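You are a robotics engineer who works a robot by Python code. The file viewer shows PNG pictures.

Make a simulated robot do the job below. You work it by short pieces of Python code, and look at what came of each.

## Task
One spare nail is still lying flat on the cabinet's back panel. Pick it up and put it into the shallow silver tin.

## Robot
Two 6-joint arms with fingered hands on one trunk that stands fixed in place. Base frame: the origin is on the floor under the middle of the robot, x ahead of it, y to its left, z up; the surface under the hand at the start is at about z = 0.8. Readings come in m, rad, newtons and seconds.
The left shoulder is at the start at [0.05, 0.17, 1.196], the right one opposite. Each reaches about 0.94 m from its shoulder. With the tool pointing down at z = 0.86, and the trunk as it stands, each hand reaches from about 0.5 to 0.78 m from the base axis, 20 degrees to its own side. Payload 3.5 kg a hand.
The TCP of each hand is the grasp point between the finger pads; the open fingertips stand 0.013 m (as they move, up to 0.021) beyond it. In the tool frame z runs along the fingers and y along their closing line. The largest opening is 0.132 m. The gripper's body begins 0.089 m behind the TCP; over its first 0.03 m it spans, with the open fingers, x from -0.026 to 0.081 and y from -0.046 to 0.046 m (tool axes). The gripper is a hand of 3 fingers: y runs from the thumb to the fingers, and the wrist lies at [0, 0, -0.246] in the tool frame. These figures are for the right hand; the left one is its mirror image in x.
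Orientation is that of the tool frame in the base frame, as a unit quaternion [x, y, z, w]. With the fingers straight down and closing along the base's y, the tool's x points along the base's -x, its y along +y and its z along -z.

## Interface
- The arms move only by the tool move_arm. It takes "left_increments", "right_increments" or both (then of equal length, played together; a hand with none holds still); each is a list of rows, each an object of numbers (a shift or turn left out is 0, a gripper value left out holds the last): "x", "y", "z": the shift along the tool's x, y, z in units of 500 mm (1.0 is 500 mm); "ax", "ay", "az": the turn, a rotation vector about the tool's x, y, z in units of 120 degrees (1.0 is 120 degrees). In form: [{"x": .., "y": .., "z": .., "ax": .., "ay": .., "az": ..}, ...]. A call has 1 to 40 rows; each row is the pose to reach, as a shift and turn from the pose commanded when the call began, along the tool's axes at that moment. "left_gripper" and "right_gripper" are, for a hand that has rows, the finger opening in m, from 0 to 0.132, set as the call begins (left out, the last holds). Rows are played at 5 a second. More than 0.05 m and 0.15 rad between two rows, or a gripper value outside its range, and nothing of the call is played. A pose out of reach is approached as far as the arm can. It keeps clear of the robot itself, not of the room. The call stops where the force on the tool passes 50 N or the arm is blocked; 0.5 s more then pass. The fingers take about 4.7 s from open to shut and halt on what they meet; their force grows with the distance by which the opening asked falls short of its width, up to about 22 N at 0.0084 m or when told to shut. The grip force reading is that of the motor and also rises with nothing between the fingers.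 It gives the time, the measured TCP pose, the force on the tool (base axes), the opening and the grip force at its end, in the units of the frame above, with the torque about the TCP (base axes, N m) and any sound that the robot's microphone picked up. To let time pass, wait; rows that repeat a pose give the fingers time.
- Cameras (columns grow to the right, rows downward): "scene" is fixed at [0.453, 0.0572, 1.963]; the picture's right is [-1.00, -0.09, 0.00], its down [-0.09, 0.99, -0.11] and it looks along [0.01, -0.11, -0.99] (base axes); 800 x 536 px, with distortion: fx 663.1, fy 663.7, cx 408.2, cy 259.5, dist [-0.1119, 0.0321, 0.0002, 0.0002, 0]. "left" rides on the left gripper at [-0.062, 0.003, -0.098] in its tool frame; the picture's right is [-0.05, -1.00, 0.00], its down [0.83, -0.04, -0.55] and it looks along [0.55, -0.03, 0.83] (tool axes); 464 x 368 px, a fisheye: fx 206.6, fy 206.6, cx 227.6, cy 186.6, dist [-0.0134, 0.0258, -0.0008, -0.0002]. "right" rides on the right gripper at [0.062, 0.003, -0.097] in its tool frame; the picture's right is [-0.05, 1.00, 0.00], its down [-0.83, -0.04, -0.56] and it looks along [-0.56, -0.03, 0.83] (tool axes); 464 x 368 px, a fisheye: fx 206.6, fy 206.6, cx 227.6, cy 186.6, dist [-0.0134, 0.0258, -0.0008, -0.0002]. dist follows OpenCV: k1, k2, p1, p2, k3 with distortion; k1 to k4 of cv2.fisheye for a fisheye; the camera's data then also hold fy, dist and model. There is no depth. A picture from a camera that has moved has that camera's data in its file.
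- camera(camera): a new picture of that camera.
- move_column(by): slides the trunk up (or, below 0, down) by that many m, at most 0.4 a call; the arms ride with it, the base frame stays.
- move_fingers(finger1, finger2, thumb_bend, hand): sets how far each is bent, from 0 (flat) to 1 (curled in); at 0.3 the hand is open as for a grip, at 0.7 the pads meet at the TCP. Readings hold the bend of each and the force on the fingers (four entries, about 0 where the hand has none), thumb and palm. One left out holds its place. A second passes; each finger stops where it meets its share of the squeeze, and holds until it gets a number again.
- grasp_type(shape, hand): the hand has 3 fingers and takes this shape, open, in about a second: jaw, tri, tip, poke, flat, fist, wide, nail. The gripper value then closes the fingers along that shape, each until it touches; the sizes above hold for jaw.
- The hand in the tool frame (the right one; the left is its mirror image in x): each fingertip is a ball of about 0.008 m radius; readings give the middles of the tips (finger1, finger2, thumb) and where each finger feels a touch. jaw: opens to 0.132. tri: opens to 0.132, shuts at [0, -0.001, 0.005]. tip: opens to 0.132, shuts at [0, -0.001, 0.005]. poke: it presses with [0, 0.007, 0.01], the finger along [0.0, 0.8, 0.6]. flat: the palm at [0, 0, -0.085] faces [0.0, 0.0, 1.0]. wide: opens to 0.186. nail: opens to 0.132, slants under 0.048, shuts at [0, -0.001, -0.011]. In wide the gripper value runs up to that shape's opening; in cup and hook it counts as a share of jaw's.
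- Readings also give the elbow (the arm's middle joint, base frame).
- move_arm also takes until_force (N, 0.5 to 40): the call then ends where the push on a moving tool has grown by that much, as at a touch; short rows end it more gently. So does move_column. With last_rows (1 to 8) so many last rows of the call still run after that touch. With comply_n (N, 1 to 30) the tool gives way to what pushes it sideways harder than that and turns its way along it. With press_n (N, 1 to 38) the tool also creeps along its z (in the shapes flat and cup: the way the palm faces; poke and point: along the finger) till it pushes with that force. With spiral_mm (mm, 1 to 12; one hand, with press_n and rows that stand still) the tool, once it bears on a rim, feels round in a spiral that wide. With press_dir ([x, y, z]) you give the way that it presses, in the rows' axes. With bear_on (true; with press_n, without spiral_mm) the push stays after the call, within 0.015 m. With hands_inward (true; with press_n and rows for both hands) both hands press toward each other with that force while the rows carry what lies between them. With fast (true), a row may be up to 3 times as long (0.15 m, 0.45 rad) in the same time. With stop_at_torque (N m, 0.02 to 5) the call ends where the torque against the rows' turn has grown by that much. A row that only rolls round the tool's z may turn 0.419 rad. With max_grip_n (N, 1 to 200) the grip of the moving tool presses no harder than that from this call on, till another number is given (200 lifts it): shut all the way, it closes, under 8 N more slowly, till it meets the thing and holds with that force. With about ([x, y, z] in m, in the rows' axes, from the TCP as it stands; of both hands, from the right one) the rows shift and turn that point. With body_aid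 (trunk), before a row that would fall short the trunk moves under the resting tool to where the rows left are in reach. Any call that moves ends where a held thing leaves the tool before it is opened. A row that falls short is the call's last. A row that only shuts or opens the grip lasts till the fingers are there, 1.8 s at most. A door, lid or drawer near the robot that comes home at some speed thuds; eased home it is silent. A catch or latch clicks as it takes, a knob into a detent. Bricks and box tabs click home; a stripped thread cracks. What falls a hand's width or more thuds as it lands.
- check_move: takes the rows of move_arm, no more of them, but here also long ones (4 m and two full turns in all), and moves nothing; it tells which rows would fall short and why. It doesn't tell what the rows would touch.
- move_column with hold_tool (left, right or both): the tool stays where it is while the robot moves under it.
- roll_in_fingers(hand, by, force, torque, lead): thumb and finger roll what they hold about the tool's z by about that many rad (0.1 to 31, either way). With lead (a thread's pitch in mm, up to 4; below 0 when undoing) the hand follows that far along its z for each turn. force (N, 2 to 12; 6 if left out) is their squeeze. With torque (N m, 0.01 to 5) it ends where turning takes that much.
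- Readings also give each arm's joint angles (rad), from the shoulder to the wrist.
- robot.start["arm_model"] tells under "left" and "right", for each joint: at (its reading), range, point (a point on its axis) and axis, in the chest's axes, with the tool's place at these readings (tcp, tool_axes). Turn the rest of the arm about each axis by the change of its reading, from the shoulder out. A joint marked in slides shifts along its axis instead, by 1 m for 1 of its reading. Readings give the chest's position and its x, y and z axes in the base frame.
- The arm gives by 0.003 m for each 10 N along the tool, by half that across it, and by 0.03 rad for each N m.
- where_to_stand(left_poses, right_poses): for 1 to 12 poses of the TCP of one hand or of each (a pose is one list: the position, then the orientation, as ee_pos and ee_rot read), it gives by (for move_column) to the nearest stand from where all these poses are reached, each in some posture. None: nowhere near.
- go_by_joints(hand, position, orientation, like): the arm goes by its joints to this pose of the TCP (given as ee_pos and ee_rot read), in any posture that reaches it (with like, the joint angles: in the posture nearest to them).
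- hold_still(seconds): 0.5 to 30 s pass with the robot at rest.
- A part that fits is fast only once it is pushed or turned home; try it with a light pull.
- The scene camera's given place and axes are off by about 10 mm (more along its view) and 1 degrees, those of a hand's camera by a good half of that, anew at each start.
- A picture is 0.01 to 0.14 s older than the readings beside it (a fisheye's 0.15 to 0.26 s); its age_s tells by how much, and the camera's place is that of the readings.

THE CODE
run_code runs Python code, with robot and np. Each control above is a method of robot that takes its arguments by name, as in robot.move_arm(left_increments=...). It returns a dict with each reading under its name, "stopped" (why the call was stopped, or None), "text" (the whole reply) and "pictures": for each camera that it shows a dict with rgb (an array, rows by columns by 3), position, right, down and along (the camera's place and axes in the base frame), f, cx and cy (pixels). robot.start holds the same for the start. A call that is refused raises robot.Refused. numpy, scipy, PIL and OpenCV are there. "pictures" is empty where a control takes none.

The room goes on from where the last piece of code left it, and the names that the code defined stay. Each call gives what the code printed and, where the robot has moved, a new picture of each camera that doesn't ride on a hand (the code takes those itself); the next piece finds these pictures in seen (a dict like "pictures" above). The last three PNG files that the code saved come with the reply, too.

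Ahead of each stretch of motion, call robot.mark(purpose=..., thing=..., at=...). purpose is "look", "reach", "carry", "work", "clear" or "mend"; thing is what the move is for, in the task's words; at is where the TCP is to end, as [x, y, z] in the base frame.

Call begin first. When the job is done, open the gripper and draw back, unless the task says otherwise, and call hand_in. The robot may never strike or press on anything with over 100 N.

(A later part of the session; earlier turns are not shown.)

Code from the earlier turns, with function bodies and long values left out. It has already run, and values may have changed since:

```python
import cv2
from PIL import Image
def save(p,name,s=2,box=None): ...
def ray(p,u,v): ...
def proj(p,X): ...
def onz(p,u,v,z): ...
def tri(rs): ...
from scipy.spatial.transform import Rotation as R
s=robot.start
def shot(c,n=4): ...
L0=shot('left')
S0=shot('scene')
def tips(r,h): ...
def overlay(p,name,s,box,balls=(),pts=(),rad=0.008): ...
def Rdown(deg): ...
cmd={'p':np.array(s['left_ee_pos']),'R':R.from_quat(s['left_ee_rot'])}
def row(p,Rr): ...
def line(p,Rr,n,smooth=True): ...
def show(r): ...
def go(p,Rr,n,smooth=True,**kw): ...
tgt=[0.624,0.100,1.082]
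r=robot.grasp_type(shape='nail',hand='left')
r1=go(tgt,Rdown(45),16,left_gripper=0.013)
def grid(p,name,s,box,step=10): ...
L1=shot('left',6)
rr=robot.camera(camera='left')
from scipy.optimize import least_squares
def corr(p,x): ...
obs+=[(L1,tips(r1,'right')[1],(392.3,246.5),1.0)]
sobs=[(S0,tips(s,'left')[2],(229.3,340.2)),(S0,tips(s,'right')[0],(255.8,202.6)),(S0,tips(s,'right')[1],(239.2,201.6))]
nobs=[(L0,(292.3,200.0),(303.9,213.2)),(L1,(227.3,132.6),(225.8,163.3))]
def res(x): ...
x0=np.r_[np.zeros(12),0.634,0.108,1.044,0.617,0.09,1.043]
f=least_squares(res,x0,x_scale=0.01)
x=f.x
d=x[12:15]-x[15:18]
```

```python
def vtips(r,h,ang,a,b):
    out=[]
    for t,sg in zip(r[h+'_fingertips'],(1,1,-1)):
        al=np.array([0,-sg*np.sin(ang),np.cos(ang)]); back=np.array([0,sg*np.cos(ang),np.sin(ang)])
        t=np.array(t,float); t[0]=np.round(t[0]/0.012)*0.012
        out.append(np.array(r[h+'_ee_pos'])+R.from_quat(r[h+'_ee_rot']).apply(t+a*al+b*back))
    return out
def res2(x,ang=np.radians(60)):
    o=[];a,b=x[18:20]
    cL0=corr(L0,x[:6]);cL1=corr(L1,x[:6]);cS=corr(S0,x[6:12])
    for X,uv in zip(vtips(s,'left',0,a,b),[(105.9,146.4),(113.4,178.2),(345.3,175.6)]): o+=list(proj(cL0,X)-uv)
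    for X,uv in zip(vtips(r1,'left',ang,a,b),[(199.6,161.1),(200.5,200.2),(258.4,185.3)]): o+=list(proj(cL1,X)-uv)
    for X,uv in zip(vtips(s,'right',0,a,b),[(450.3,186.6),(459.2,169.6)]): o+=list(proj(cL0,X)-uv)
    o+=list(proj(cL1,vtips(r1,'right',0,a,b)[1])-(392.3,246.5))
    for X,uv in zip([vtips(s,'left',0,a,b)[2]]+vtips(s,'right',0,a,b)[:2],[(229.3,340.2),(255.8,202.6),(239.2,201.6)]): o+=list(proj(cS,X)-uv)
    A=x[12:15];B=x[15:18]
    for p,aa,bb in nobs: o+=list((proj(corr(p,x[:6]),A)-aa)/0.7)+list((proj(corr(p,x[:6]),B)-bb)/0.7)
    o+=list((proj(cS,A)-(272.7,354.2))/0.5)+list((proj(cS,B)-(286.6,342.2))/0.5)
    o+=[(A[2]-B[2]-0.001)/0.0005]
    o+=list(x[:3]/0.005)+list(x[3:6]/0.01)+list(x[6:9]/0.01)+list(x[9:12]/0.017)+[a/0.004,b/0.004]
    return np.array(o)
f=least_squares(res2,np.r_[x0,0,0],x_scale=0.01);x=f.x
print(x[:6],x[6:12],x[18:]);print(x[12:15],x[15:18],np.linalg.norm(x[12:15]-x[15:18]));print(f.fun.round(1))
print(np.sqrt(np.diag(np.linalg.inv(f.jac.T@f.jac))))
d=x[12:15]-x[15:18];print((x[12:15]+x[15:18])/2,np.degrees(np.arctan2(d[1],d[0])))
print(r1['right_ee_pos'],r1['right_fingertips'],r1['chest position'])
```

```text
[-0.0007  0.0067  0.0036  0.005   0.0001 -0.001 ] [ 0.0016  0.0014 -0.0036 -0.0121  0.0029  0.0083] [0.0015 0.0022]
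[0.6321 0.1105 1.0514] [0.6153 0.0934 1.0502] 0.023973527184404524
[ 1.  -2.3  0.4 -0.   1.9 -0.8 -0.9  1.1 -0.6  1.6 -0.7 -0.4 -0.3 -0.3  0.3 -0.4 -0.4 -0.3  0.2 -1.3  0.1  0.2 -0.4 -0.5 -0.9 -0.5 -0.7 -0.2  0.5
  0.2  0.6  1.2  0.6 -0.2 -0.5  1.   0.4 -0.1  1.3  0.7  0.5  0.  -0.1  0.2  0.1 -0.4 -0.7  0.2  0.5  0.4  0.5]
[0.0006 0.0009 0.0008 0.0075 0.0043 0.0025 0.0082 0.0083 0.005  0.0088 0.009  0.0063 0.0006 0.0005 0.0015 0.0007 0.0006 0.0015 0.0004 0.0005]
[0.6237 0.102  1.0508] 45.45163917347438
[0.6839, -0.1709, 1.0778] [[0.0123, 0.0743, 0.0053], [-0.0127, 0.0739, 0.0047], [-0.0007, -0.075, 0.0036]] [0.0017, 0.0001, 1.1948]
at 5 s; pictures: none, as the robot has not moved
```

```python
tgt=[0.6235,0.1020,1.0565]
robot.mark(purpose='reach',thing='spare nail',at=[0.6235,0.102,1.049])
r2=go(tgt,Rdown(45.3),5);show(r2)
L2=shot('left',6)
print({k:v for k,v in L2.items() if k!='rgb'})
cL2=corr(L2,x[:6]);print(proj(cL2,x[12:15]),proj(cL2,x[15:18]))
grid(L2,'l.png',10,(160,120,300,230))
```

```text
stopped: None
t: 6.3
left_ee_pos: [0.6217, 0.1017, 1.0586]
left_ee_rot: [-0.384, 0.923, 0.0, -0.001]
left_ft_force: [-0.5, -0.2, -0.3]
left_ft_torque: [0.05, 0.01, 0.0]
left_opening: 0.0123
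left_grip_force: 0.0
left_shape: nail
left_bend: [0.72, 0.72, 0.56]
left_finger forces: [0.0, 0.0, 0.0, 0.1, 0.0, 0.0]
left_fingertips: [[-0.0111, 0.0143, -0.012], [0.0125, 0.0143, -0.0115], [0.0001, -0.016, -0.0109]]
left_joint angles: [-0.117, 1.759, 0.0, 0.166, 0.0, -1.761, 2.48]
left_elbow: [0.5261, 0.1104, 1.2892]
left joints allow a turn about the tool's z of: [5.411, -0.524]
{'position': array([0.6646, 0.1506, 1.1548]), 'right': array([ 0.7461, -0.6659, -0.0031]), 'down': array([-0.5515, -0.6205,  0.5575]), 'along': array([-0.3731, -0.4142, -0.8302]), 'f': 206.6, 'cx': 227.6, 'cy': 186.6, 'fy': 206.6, 'dist': array([-0.0134,  0.0258, -0.0008, -0.0002]), 'model': 'fisheye', 'age_s': 0.245}
[233.9094 148.1872] [231.3063 183.8326]
at 6 s; pictures: scene, l.png
```

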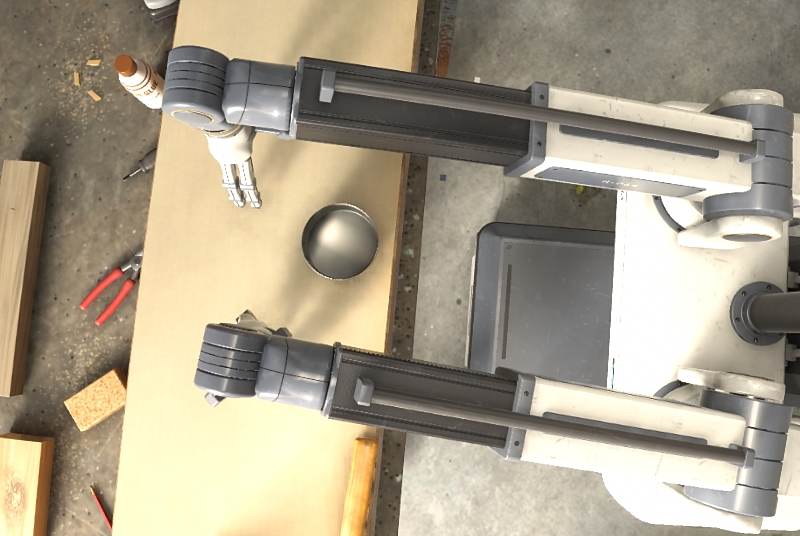

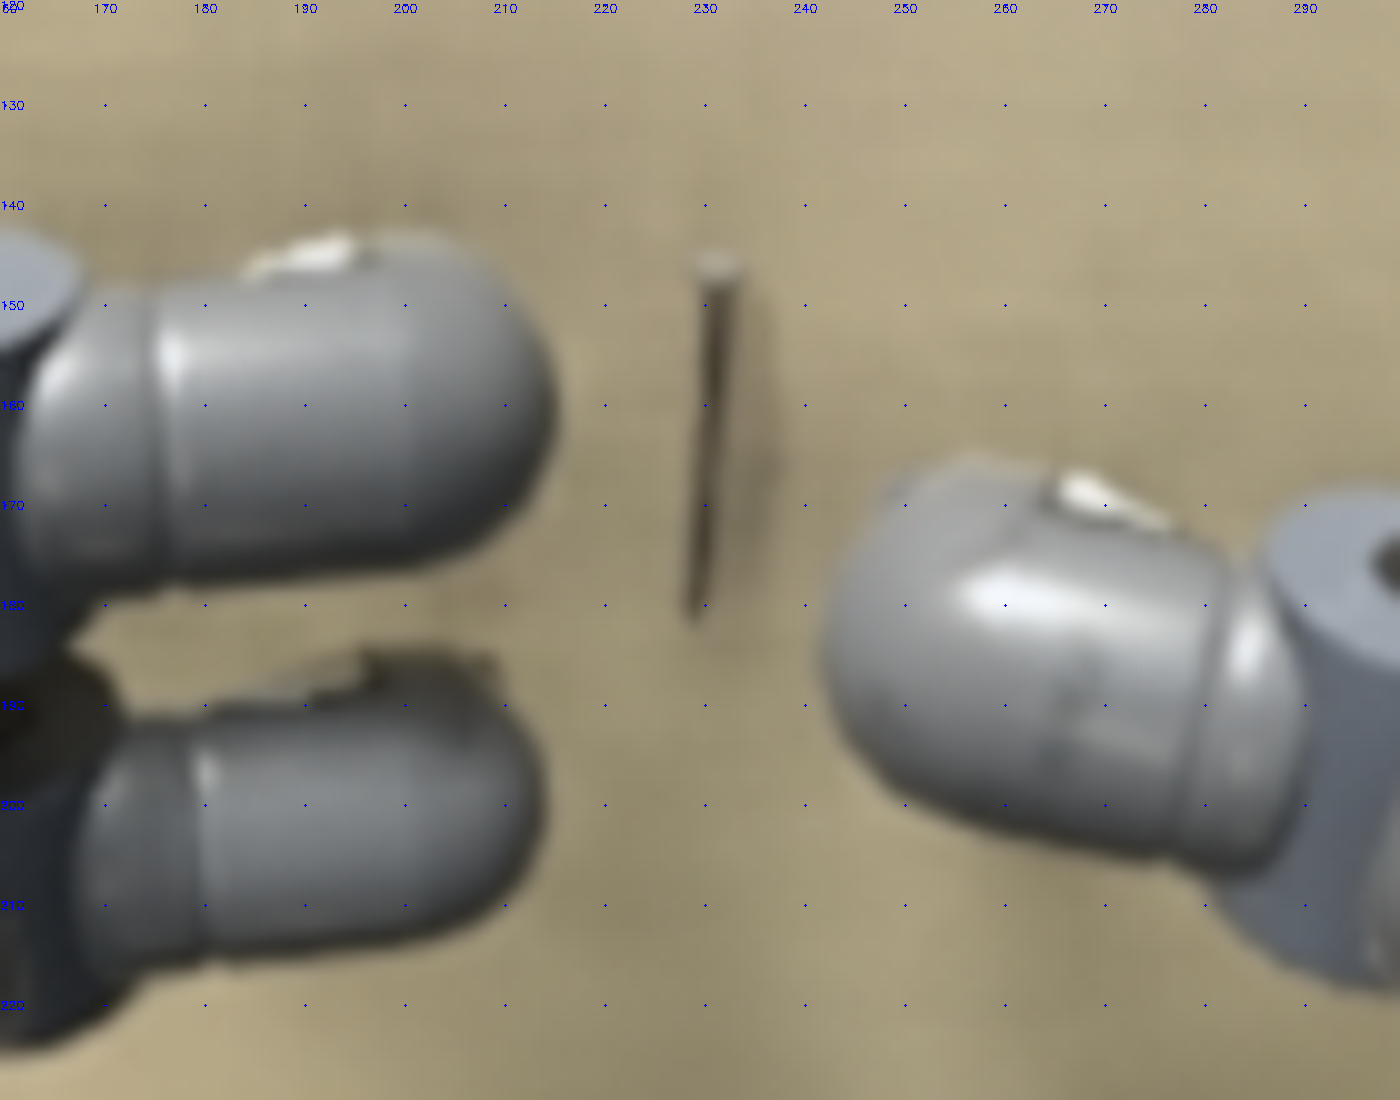

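```python
def intool(p,r):
    Rr=R.from_quat(r['left_ee_rot']).inv();q=dict(p)
    q['position']=Rr.apply(p['position']-np.array(r['left_ee_pos']))
    for k in('right','down','along'):q[k]=Rr.apply(p[k])
    return q
Ts=[intool(p,r) for p,r in((L0,s),(L1,r1),(L2,r2))]
for T in Ts: print(T['position'],T['along'])
T=dict(Ts[0])
for k in('position','right','down','along'):T[k]=np.mean([t[k] for t in Ts],0)
I=lambda r:{'left_ee_pos':[0,0,0],'left_ee_rot':[0,0,0,1],'left_fingertips':r['left_fingertips']}
def res3(y):
    c=corr(T,y[:6]);o=[]
    for X,uv in zip(vtips(I(s),'left',0,*y[6:8]),[(105.9,146.4),(113.4,178.2),(345.3,175.6)]): o+=list(proj(c,X)-uv)
    for X,uv in zip(vtips(I(r1),'left',1.05,*y[6:8]),[(199.6,161.1),(200.5,200.2),(258.4,185.3)]): o+=list(proj(c,X)-uv)
    return np.r_[o,y[:3]/0.005,y[3:6]/0.01,y[6:8]/0.004]
g=least_squares(res3,np.zeros(8),x_scale=0.01);y=g.x;print(y,g.fun.round(1))
cT=corr(T,y[:6]);print(cT['position'])
for z in(0.002,0.004,0.006,0.008,0.010,0.012):
    a=onz(cT,231.2,146.3,z-0.0005);b=onz(cT,228.8,181.5,z+0.0005);print(z,(a+b)/2,a-b,np.linalg.norm(a-b))
for z in(0.030,0.032,0.034,0.036,0.038):
    a=onz(cT,227.3,132.6,z-0.0005);b=onz(cT,225.8,163.3,z+0.0005);print(z,(a+b)/2,a-b,np.linalg.norm(a-b))
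```

```text
[-0.0624  0.0041 -0.0971] [ 0.5549 -0.0302  0.8313]
[-0.0637  0.0023 -0.0959] [ 0.5531 -0.0283  0.8327]
[-0.0647  0.0041 -0.0963] [ 0.5553 -0.028   0.8312]
[ 0.0003  0.0059  0.0037 -0.0073 -0.002  -0.004   0.0011  0.0011] [ 0.2 -0.7 -0.1  1.3 -0.2  0.6  0.  -0.   0.1  0.5 -0.1 -1.2  0.1  1.2  0.7 -0.7 -0.2 -0.4  0.3  0.3]
[-0.0566  0.0028 -0.0966]
0.002 [-0.0041 -0.0009  0.002 ] [-0.0222  0.0001 -0.001 ] 0.02218829303393756
0.004 [-0.0031 -0.001   0.004 ] [-0.0226  0.0001 -0.001 ] 0.02262658736055407
0.006 [-0.002  -0.0011  0.006 ] [-0.023   0.0001 -0.001 ] 0.023064898332822336
0.008 [-0.0009 -0.0011  0.008 ] [-0.0235  0.0001 -0.001 ] 0.023503225019469515
0.01 [ 0.0001 -0.0012  0.01  ] [-0.0239  0.0001 -0.001 ] 0.02394156655739022
0.012 [ 0.0012 -0.0013  0.012 ] [-0.0244  0.0001 -0.001 ] 0.02437992214552412
0.03 [-0.0014  0.0011  0.03  ] [-0.0229  0.0002 -0.001 ] 0.022921486045317643
0.032 [-0.0005  0.001   0.032 ] [-0.0233  0.0002 -0.001 ] 0.02327597466589268
0.034 [0.0003 0.001  0.034 ] [-0.0236  0.0002 -0.001 ] 0.023630473273582527
0.036 [0.0012 0.001  0.036 ] [-0.024   0.0002 -0.001 ] 0.023984981425557782
0.038 [0.0021 0.0009 0.038 ] [-0.0243  0.0002 -0.001 ] 0.024339498704776922
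at 6 s; pictures: none, as the robot has not moved
```

```python
r3=robot.move_arm(left_increments=[{'x':0.001,'y':-0.0006}]*6,press_n=3);show(r3)
L3=shot('left',4)
grid(L3,'l.png',10,(160,120,300,230))
```

```text
stopped: None
t: 7.7
left_ee_pos: [0.6219, 0.1014, 1.0513]
left_ee_rot: [-0.386, 0.922, 0.001, -0.001]
left_ft_force: [-0.2, -0.2, -0.1]
left_mean force: [-0.27, 0.08, -0.09]
left_ft_torque: [0.01, -0.01, -0.02]
left_opening: 0.0123
left_grip_force: 0.0
left_shape: nail
left_bend: [0.72, 0.72, 0.56]
left_finger forces: [0.0, 0.0, 0.0, 0.0, 0.1, 0.0]
left_fingertips: [[-0.0111, 0.0143, -0.012], [0.0125, 0.0143, -0.0115], [0.0001, -0.016, -0.0109]]
left_joint angles: [-0.119, 1.751, 0.0, 0.166, 0.0, -1.751, 2.482]
left_elbow: [0.5227, 0.1102, 1.281]
left joints allow a turn about the tool's z of: [5.411, -0.524]
at 8 s; pictures: scene, l.png
```

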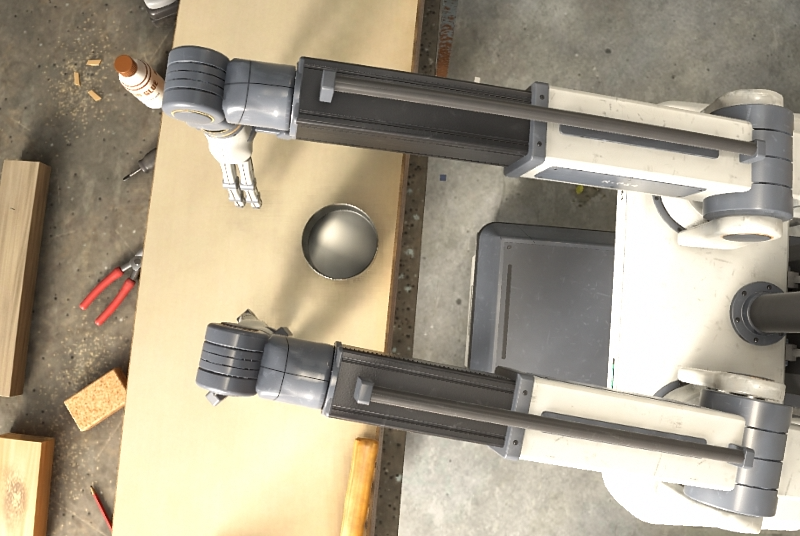

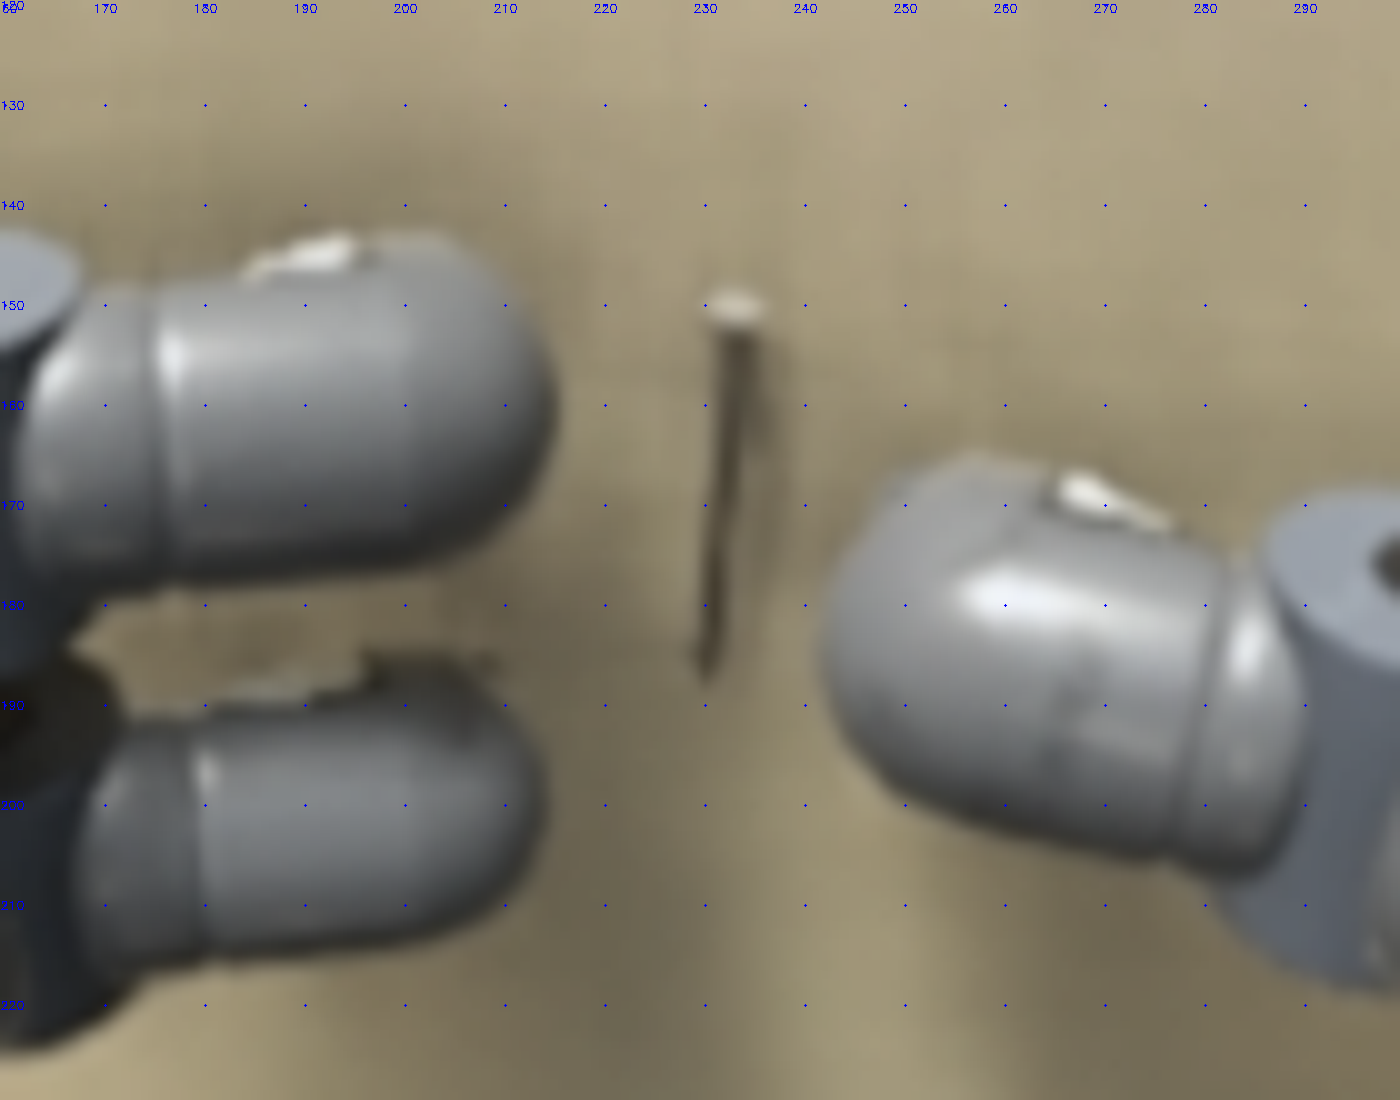

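```python
r4=robot.move_arm(left_increments=[{'y':-0.002}]*8,press_n=3);show(r4)
L4=shot('left',2)
grid(L4,'l.png',10,(160,120,300,230))
```

```text
stopped: None
t: 9.5
left_ee_pos: [0.6237, 0.101, 1.0463]
left_ee_rot: [-0.386, 0.922, 0.001, -0.001]
left_ft_force: [-0.5, -0.2, 2.5]
left_mean force: [-0.17, -0.26, 0.77]
left_ft_torque: [0.03, -0.02, -0.01]
left_opening: 0.0131
left_grip_force: 0.1
left_shape: nail
left_bend: [0.72, 0.72, 0.56]
left_finger forces: [1.3, 1.2, 0.1, 0.0, 0.0, 0.0]
left_fingertips: [[-0.0111, 0.0143, -0.012], [0.0125, 0.0143, -0.0115], [0.0002, -0.0154, -0.0116]]
left_touch: [[-0.012, 0.0144, -0.0032], [0.0116, 0.0144, -0.0027], -]
left_joint angles: [-0.12, 1.74, 0.0, 0.166, 0.0, -1.742, 2.482]
left_elbow: [0.5238, 0.1147, 1.2771]
left joints allow a turn about the tool's z of: [5.411, -0.524]
at 10 s; pictures: scene, l.png
```

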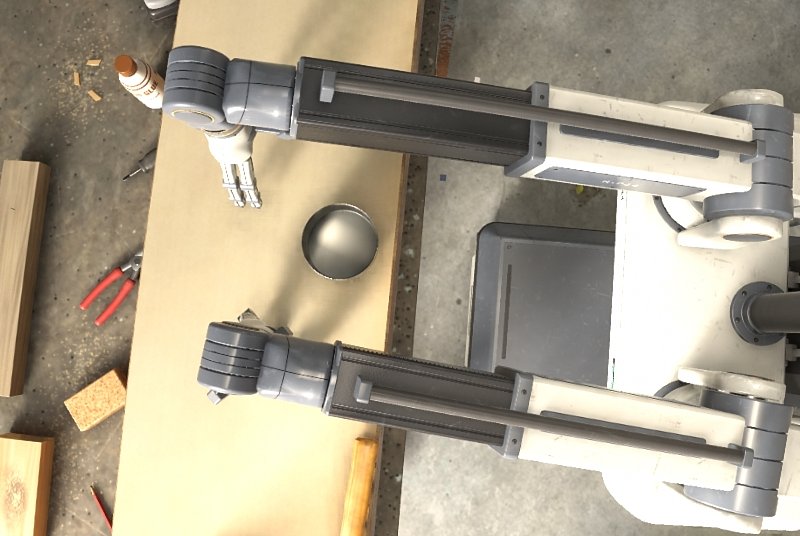

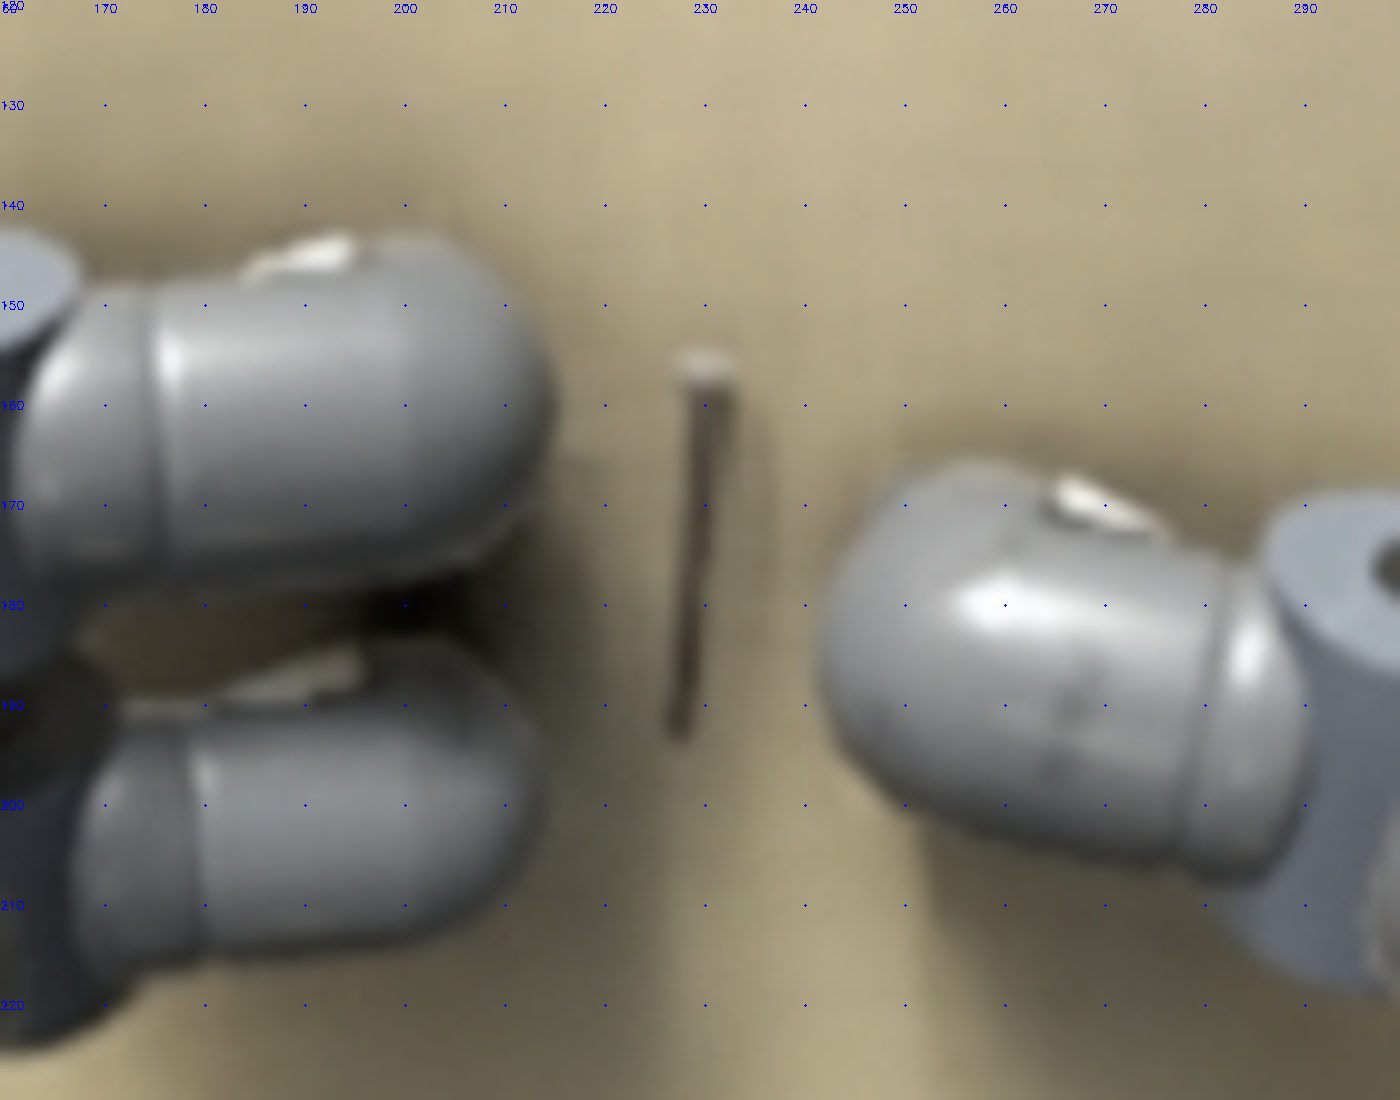

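```python
print(onz(cT,230.2,156,-0.0045),onz(cT,227.4,193.5,-0.0038))
r5=robot.move_arm(left_increments=[{}]*8,left_gripper=0.0,max_grip_n=5,press_n=3);show(r5)
L5=shot('left',3)
grid(L5,'l.png',10,(160,120,300,230))
```

```text
[-0.0125 -0.0005 -0.0045] [ 0.0109 -0.0004 -0.0038]
stopped: None
t: 12.1
left_ee_pos: [0.6234, 0.1012, 1.046]
left_ee_rot: [-0.386, 0.922, 0.001, -0.001]
left_ft_force: [0.2, 1.2, 3.5]
left_mean force: [-0.53, 0.68, 2.89]
left_ft_torque: [0.01, -0.02, -0.04]
left_opening: 0.0
left_grip_force: 5.3
left_shape: nail
left_bend: [0.76, 0.76, 0.89]
left_finger forces: [3.2, 3.0, 0.1, 0.0, 3.5, 0.0]
left_fingertips: [[-0.0121, 0.0048, -0.0107], [0.0112, 0.0048, -0.0109], [0.0005, -0.0082, -0.0127]]
left_touch: [[-0.0108, 0.0025, -0.0055], [0.0123, 0.0016, -0.0051], [-0.0003, -0.002, -0.0061]]
left_joint angles: [-0.12, 1.738, 0.0, 0.164, 0.0, -1.74, 2.482]
left_elbow: [0.5256, 0.1127, 1.277]
left joints allow a turn about the tool's z of: [5.411, -0.524]
at 12 s; pictures: scene, l.png
```

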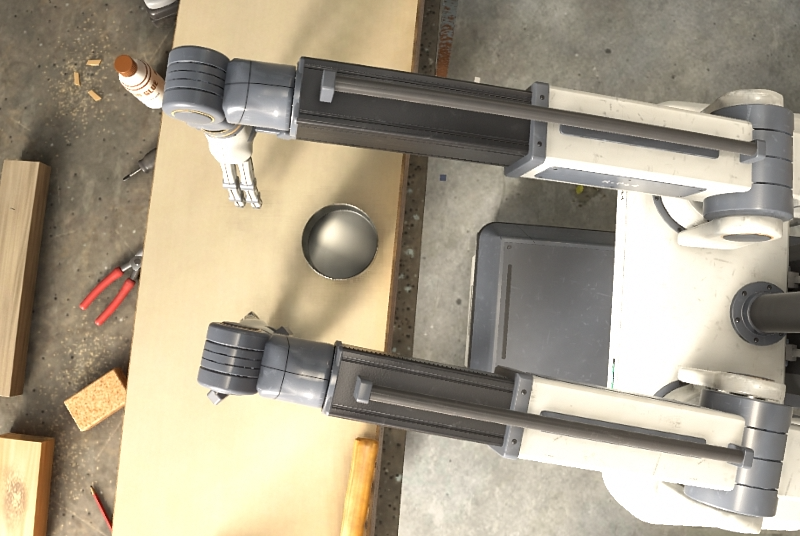

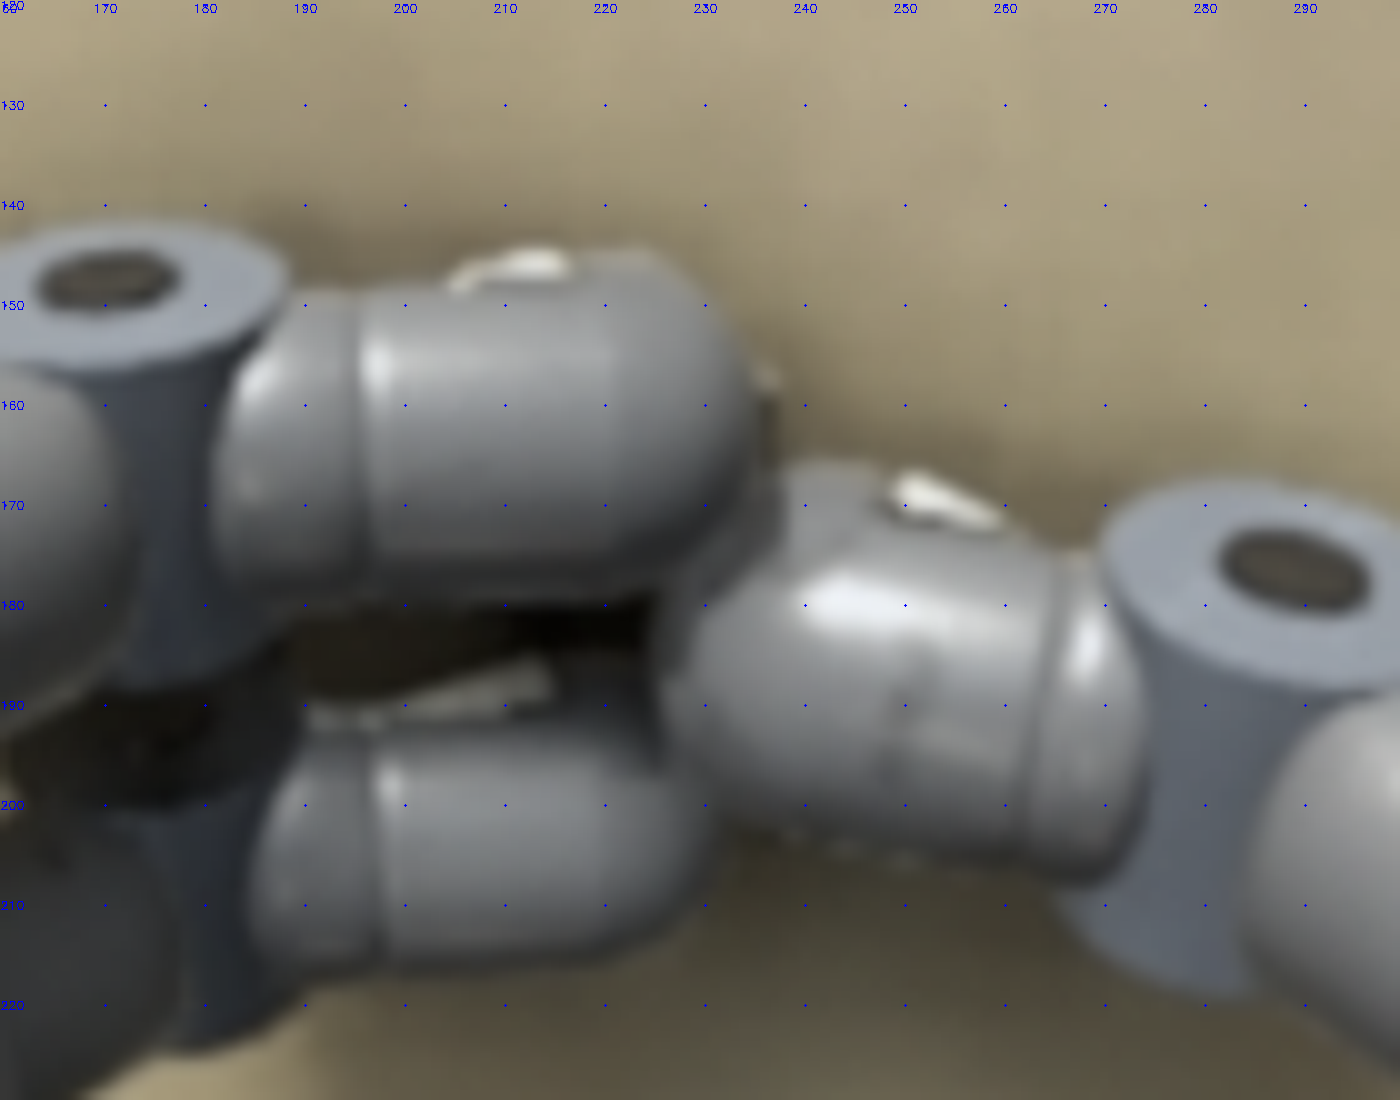

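```python
cS=corr(S0,x[6:12]);cL1=corr(L1,x[:6])
rimS=[(301.5,241),(377.5,241),(340,202.7),(339,279.3)]
rimL=[(669/3,930/3),(945/3,893/3),(850/3,864/3),(800/3,968/3),(740/3,882/3),(900/3,944/3)]
def rt(t):
    return [ (np.linalg.norm(onz(c,u,v,t[2])[:2]-t[:2])-t[3])*1000 for c,l in((cS,rimS),(cL1,rimL)) for u,v in l]
ft=least_squares(rt,[0.555,-0.055,1.08,0.05]);print('tin',ft.x,ft.fun.round(1))
robot.mark(purpose='carry',thing='spare nail',at=[float(ft.x[0]),float(ft.x[1]),1.055])
r6=robot.move_arm(left_increments=[{'z':-0.008*i/0.5} for i in range(1,5)]);show(r6)
L6=shot('left',3)
grid(L6,'l.png',8,(150,100,310,230))
```

```text
tin [ 0.5498 -0.0483  1.0932  0.0505] [-0.1  0.4  0.4  1.2  0.1 -0.6 -0.9 -2.3 -0.2  2.1]
stopped: None
t: 13.3
left_ee_pos: [0.6247, 0.1015, 1.077]
left_ee_rot: [-0.386, 0.922, 0.001, -0.001]
left_ft_force: [-0.3, -0.9, -0.7]
left_ft_torque: [0.0, 0.0, -0.01]
left_opening: 0.0
left_grip_force: 5.0
left_shape: nail
left_bend: [0.76, 0.76, 0.89]
left_finger forces: [1.5, 1.5, 0.0, 0.0, 3.6, 0.0]
left_fingertips: [[-0.0121, 0.0048, -0.0107], [0.0119, 0.0041, -0.011], [0.0005, -0.0082, -0.0127]]
left_touch: [[-0.011, -0.0002, -0.0045], [0.0122, -0.0012, -0.0061], [0.0007, -0.0022, -0.0073]]
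left_joint angles: [-0.12, 1.791, 0.0, 0.171, 0.0, -1.792, 2.482]
left_elbow: [0.5266, 0.1114, 1.3026]
left joints allow a turn about the tool's z of: [5.411, -0.524]
at 13 s; pictures: scene, l.png
```

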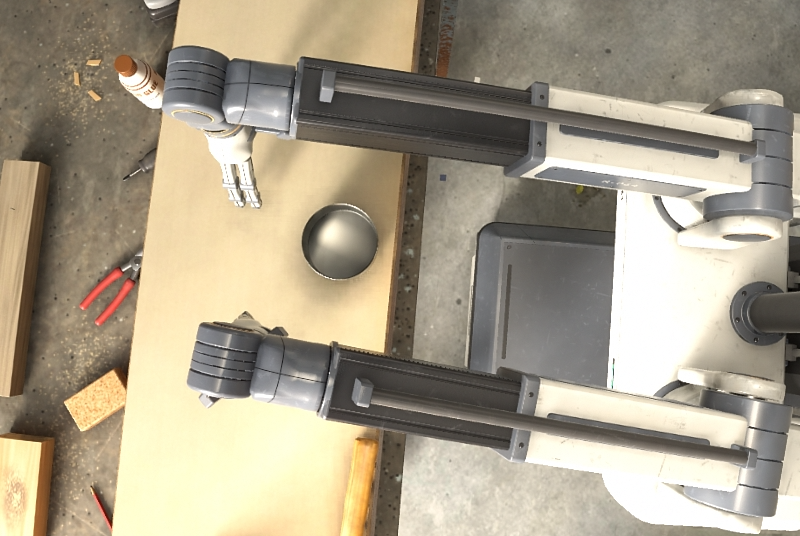

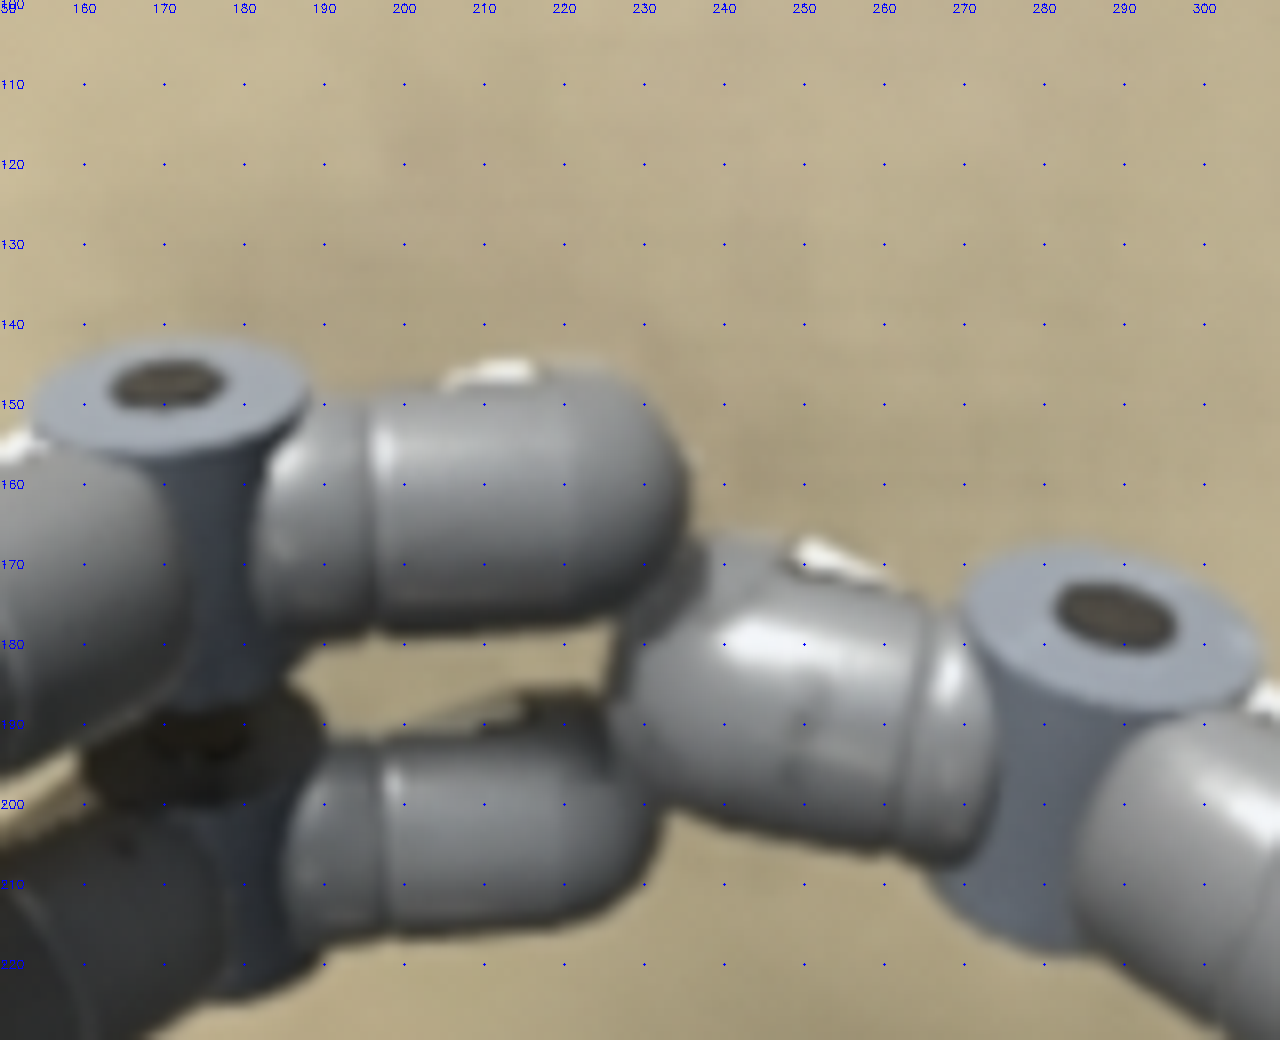

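```python
cmd['p']=np.array([0.6241,0.1007,1.077])
p0=cmd['p'].copy();p1=np.array([0.550,-0.048,1.108]);rows=[]
n=11
for t in np.arange(1,n+1)/n:
    u=t*t*(3-2*t)
    c1=p0+[0,0,0.045];c2=p1+[0.01,0.02,0.02]
    p=(1-u)**3*p0+3*(1-u)**2*u*c1+3*(1-u)*u*u*c2+u**3*p1
    print(p,np.linalg.norm(p[:2]-p1[:2]).round(3));rows.append(row(p,cmd['R']))
ck=robot.check_move(left_increments=rows)['text'];print(ck)
if ck.startswith('every row'):
    r7=robot.move_arm(left_increments=rows);cmd['p']=p1;show(r7)
    L7=shot('left',4);R7=shot('right',2)
    grid(L7,'l.png',3,(0,0,464,368),20);save(R7,'r.png')
```

```text
[0.624  0.1005 1.0801] 0.166
[0.6227 0.0979 1.0879] 0.163
[0.6184 0.0893 1.0978] 0.153
[0.6099 0.0723 1.1074] 0.134
[0.5977 0.0478 1.1145] 0.107
[0.5837 0.0196 1.1183] 0.076
[ 0.5705 -0.007   1.1186] 0.046
[ 0.5602 -0.0276  1.1163] 0.023
[ 0.5538 -0.0405  1.1126] 0.008
[ 0.5508 -0.0464  1.1094] 0.002
[ 0.55  -0.048  1.108] 0.0
every row is in reach
left fingertips at the last pose, as now bent (base frame): [[0.554, -0.036, 1.119], [0.538, -0.053, 1.119], [0.555, -0.053, 1.121]]
stopped: None
t: 15.9
left_ee_pos: [0.5477, -0.0492, 1.1076]
left_ee_rot: [-0.386, 0.922, 0.001, -0.001]
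left_ft_force: [0.0, 0.2, 0.0]
left_ft_torque: [-0.01, 0.0, -0.01]
left_opening: 0.0
left_grip_force: 2.6
left_shape: nail
left_bend: [0.77, 0.77, 0.89]
left_finger forces: [0.0, 0.0, 0.0, 0.2, 0.0, 0.1]
left_fingertips: [[-0.0119, 0.0027, -0.012], [0.0122, 0.0033, -0.0122], [0.0002, -0.0078, -0.0133]]
left_joint angles: [-0.412, 1.855, 0.0, 0.147, 0.0, -1.857, 2.775]
left_elbow: [0.4583, -0.01, 1.3238]
left joints allow a turn about the tool's z of: [5.76, -0.175]
at 16 s; pictures: scene, l.png, r.png
```

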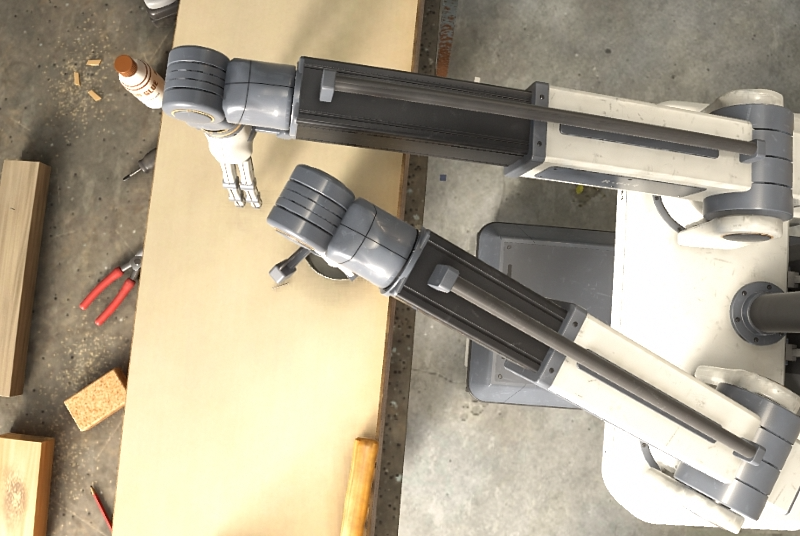

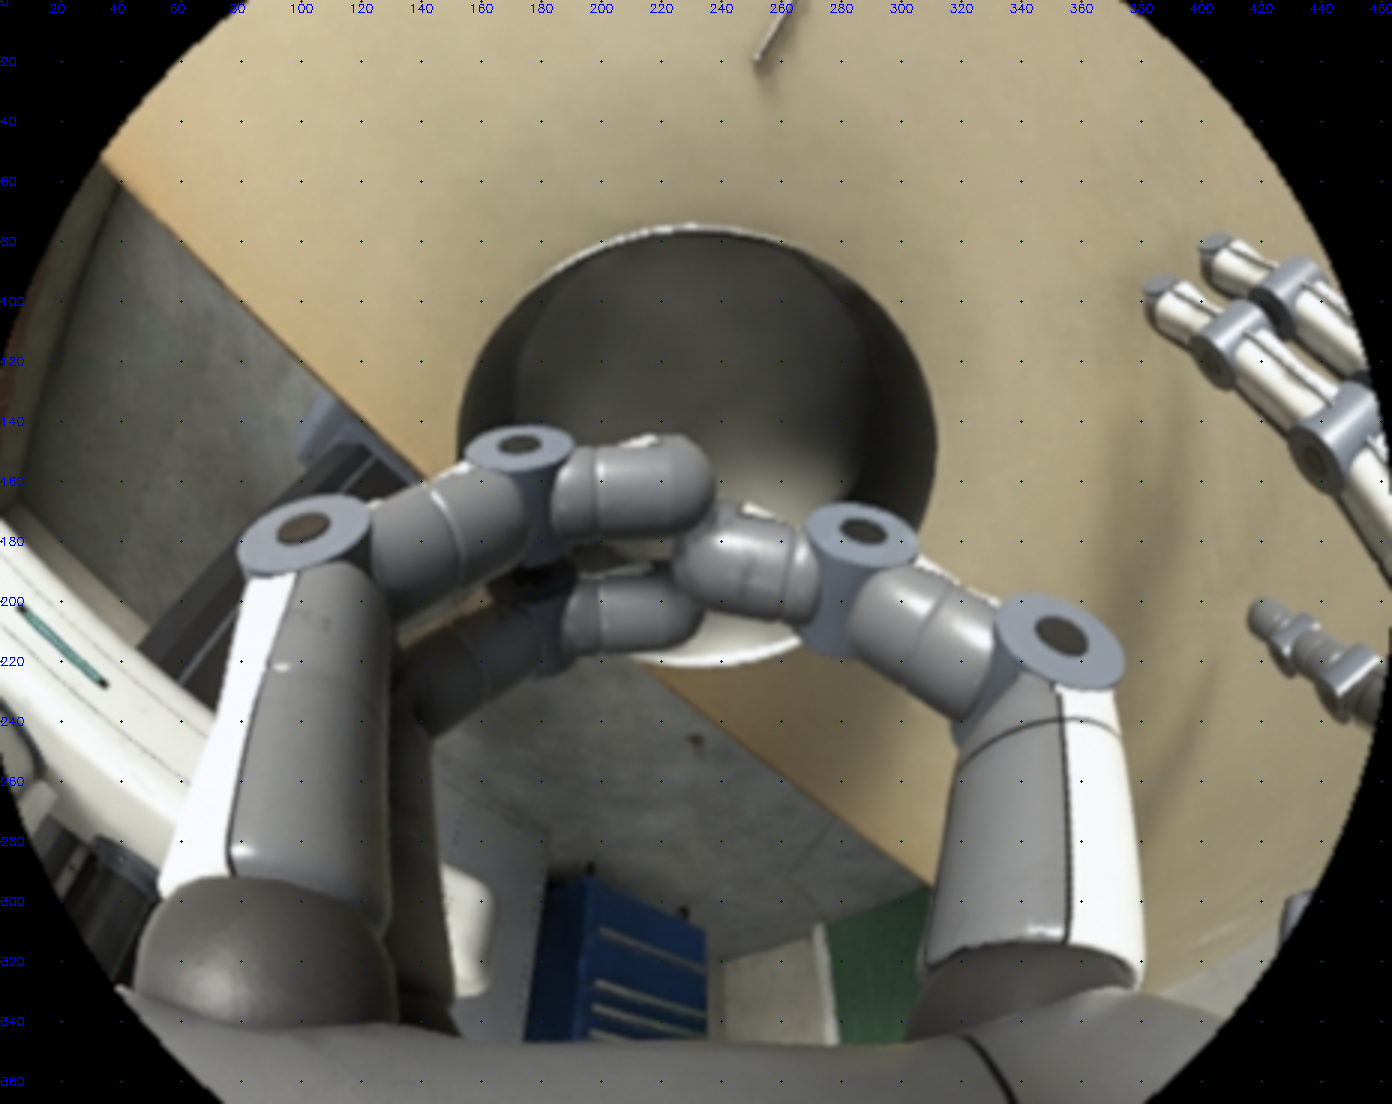

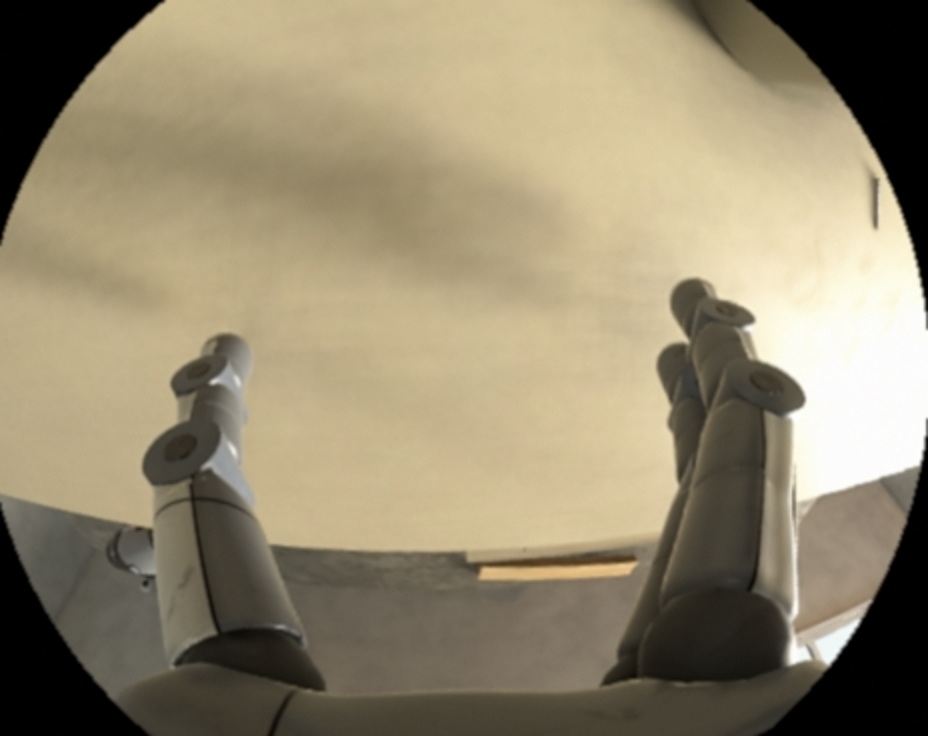

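```python
L7=shot('left',6);R7=shot('right',6);S7=shot('scene',4)
grid(L7,'l.png',14,(230,0,290,45),5)
grid(R7,'r.png',14,(415,75,460,130),5)
grid(S7,'s.png',7,(230,200,370,330),10)
```

```text
at 16 s; pictures: l.png, r.png, s.png
```

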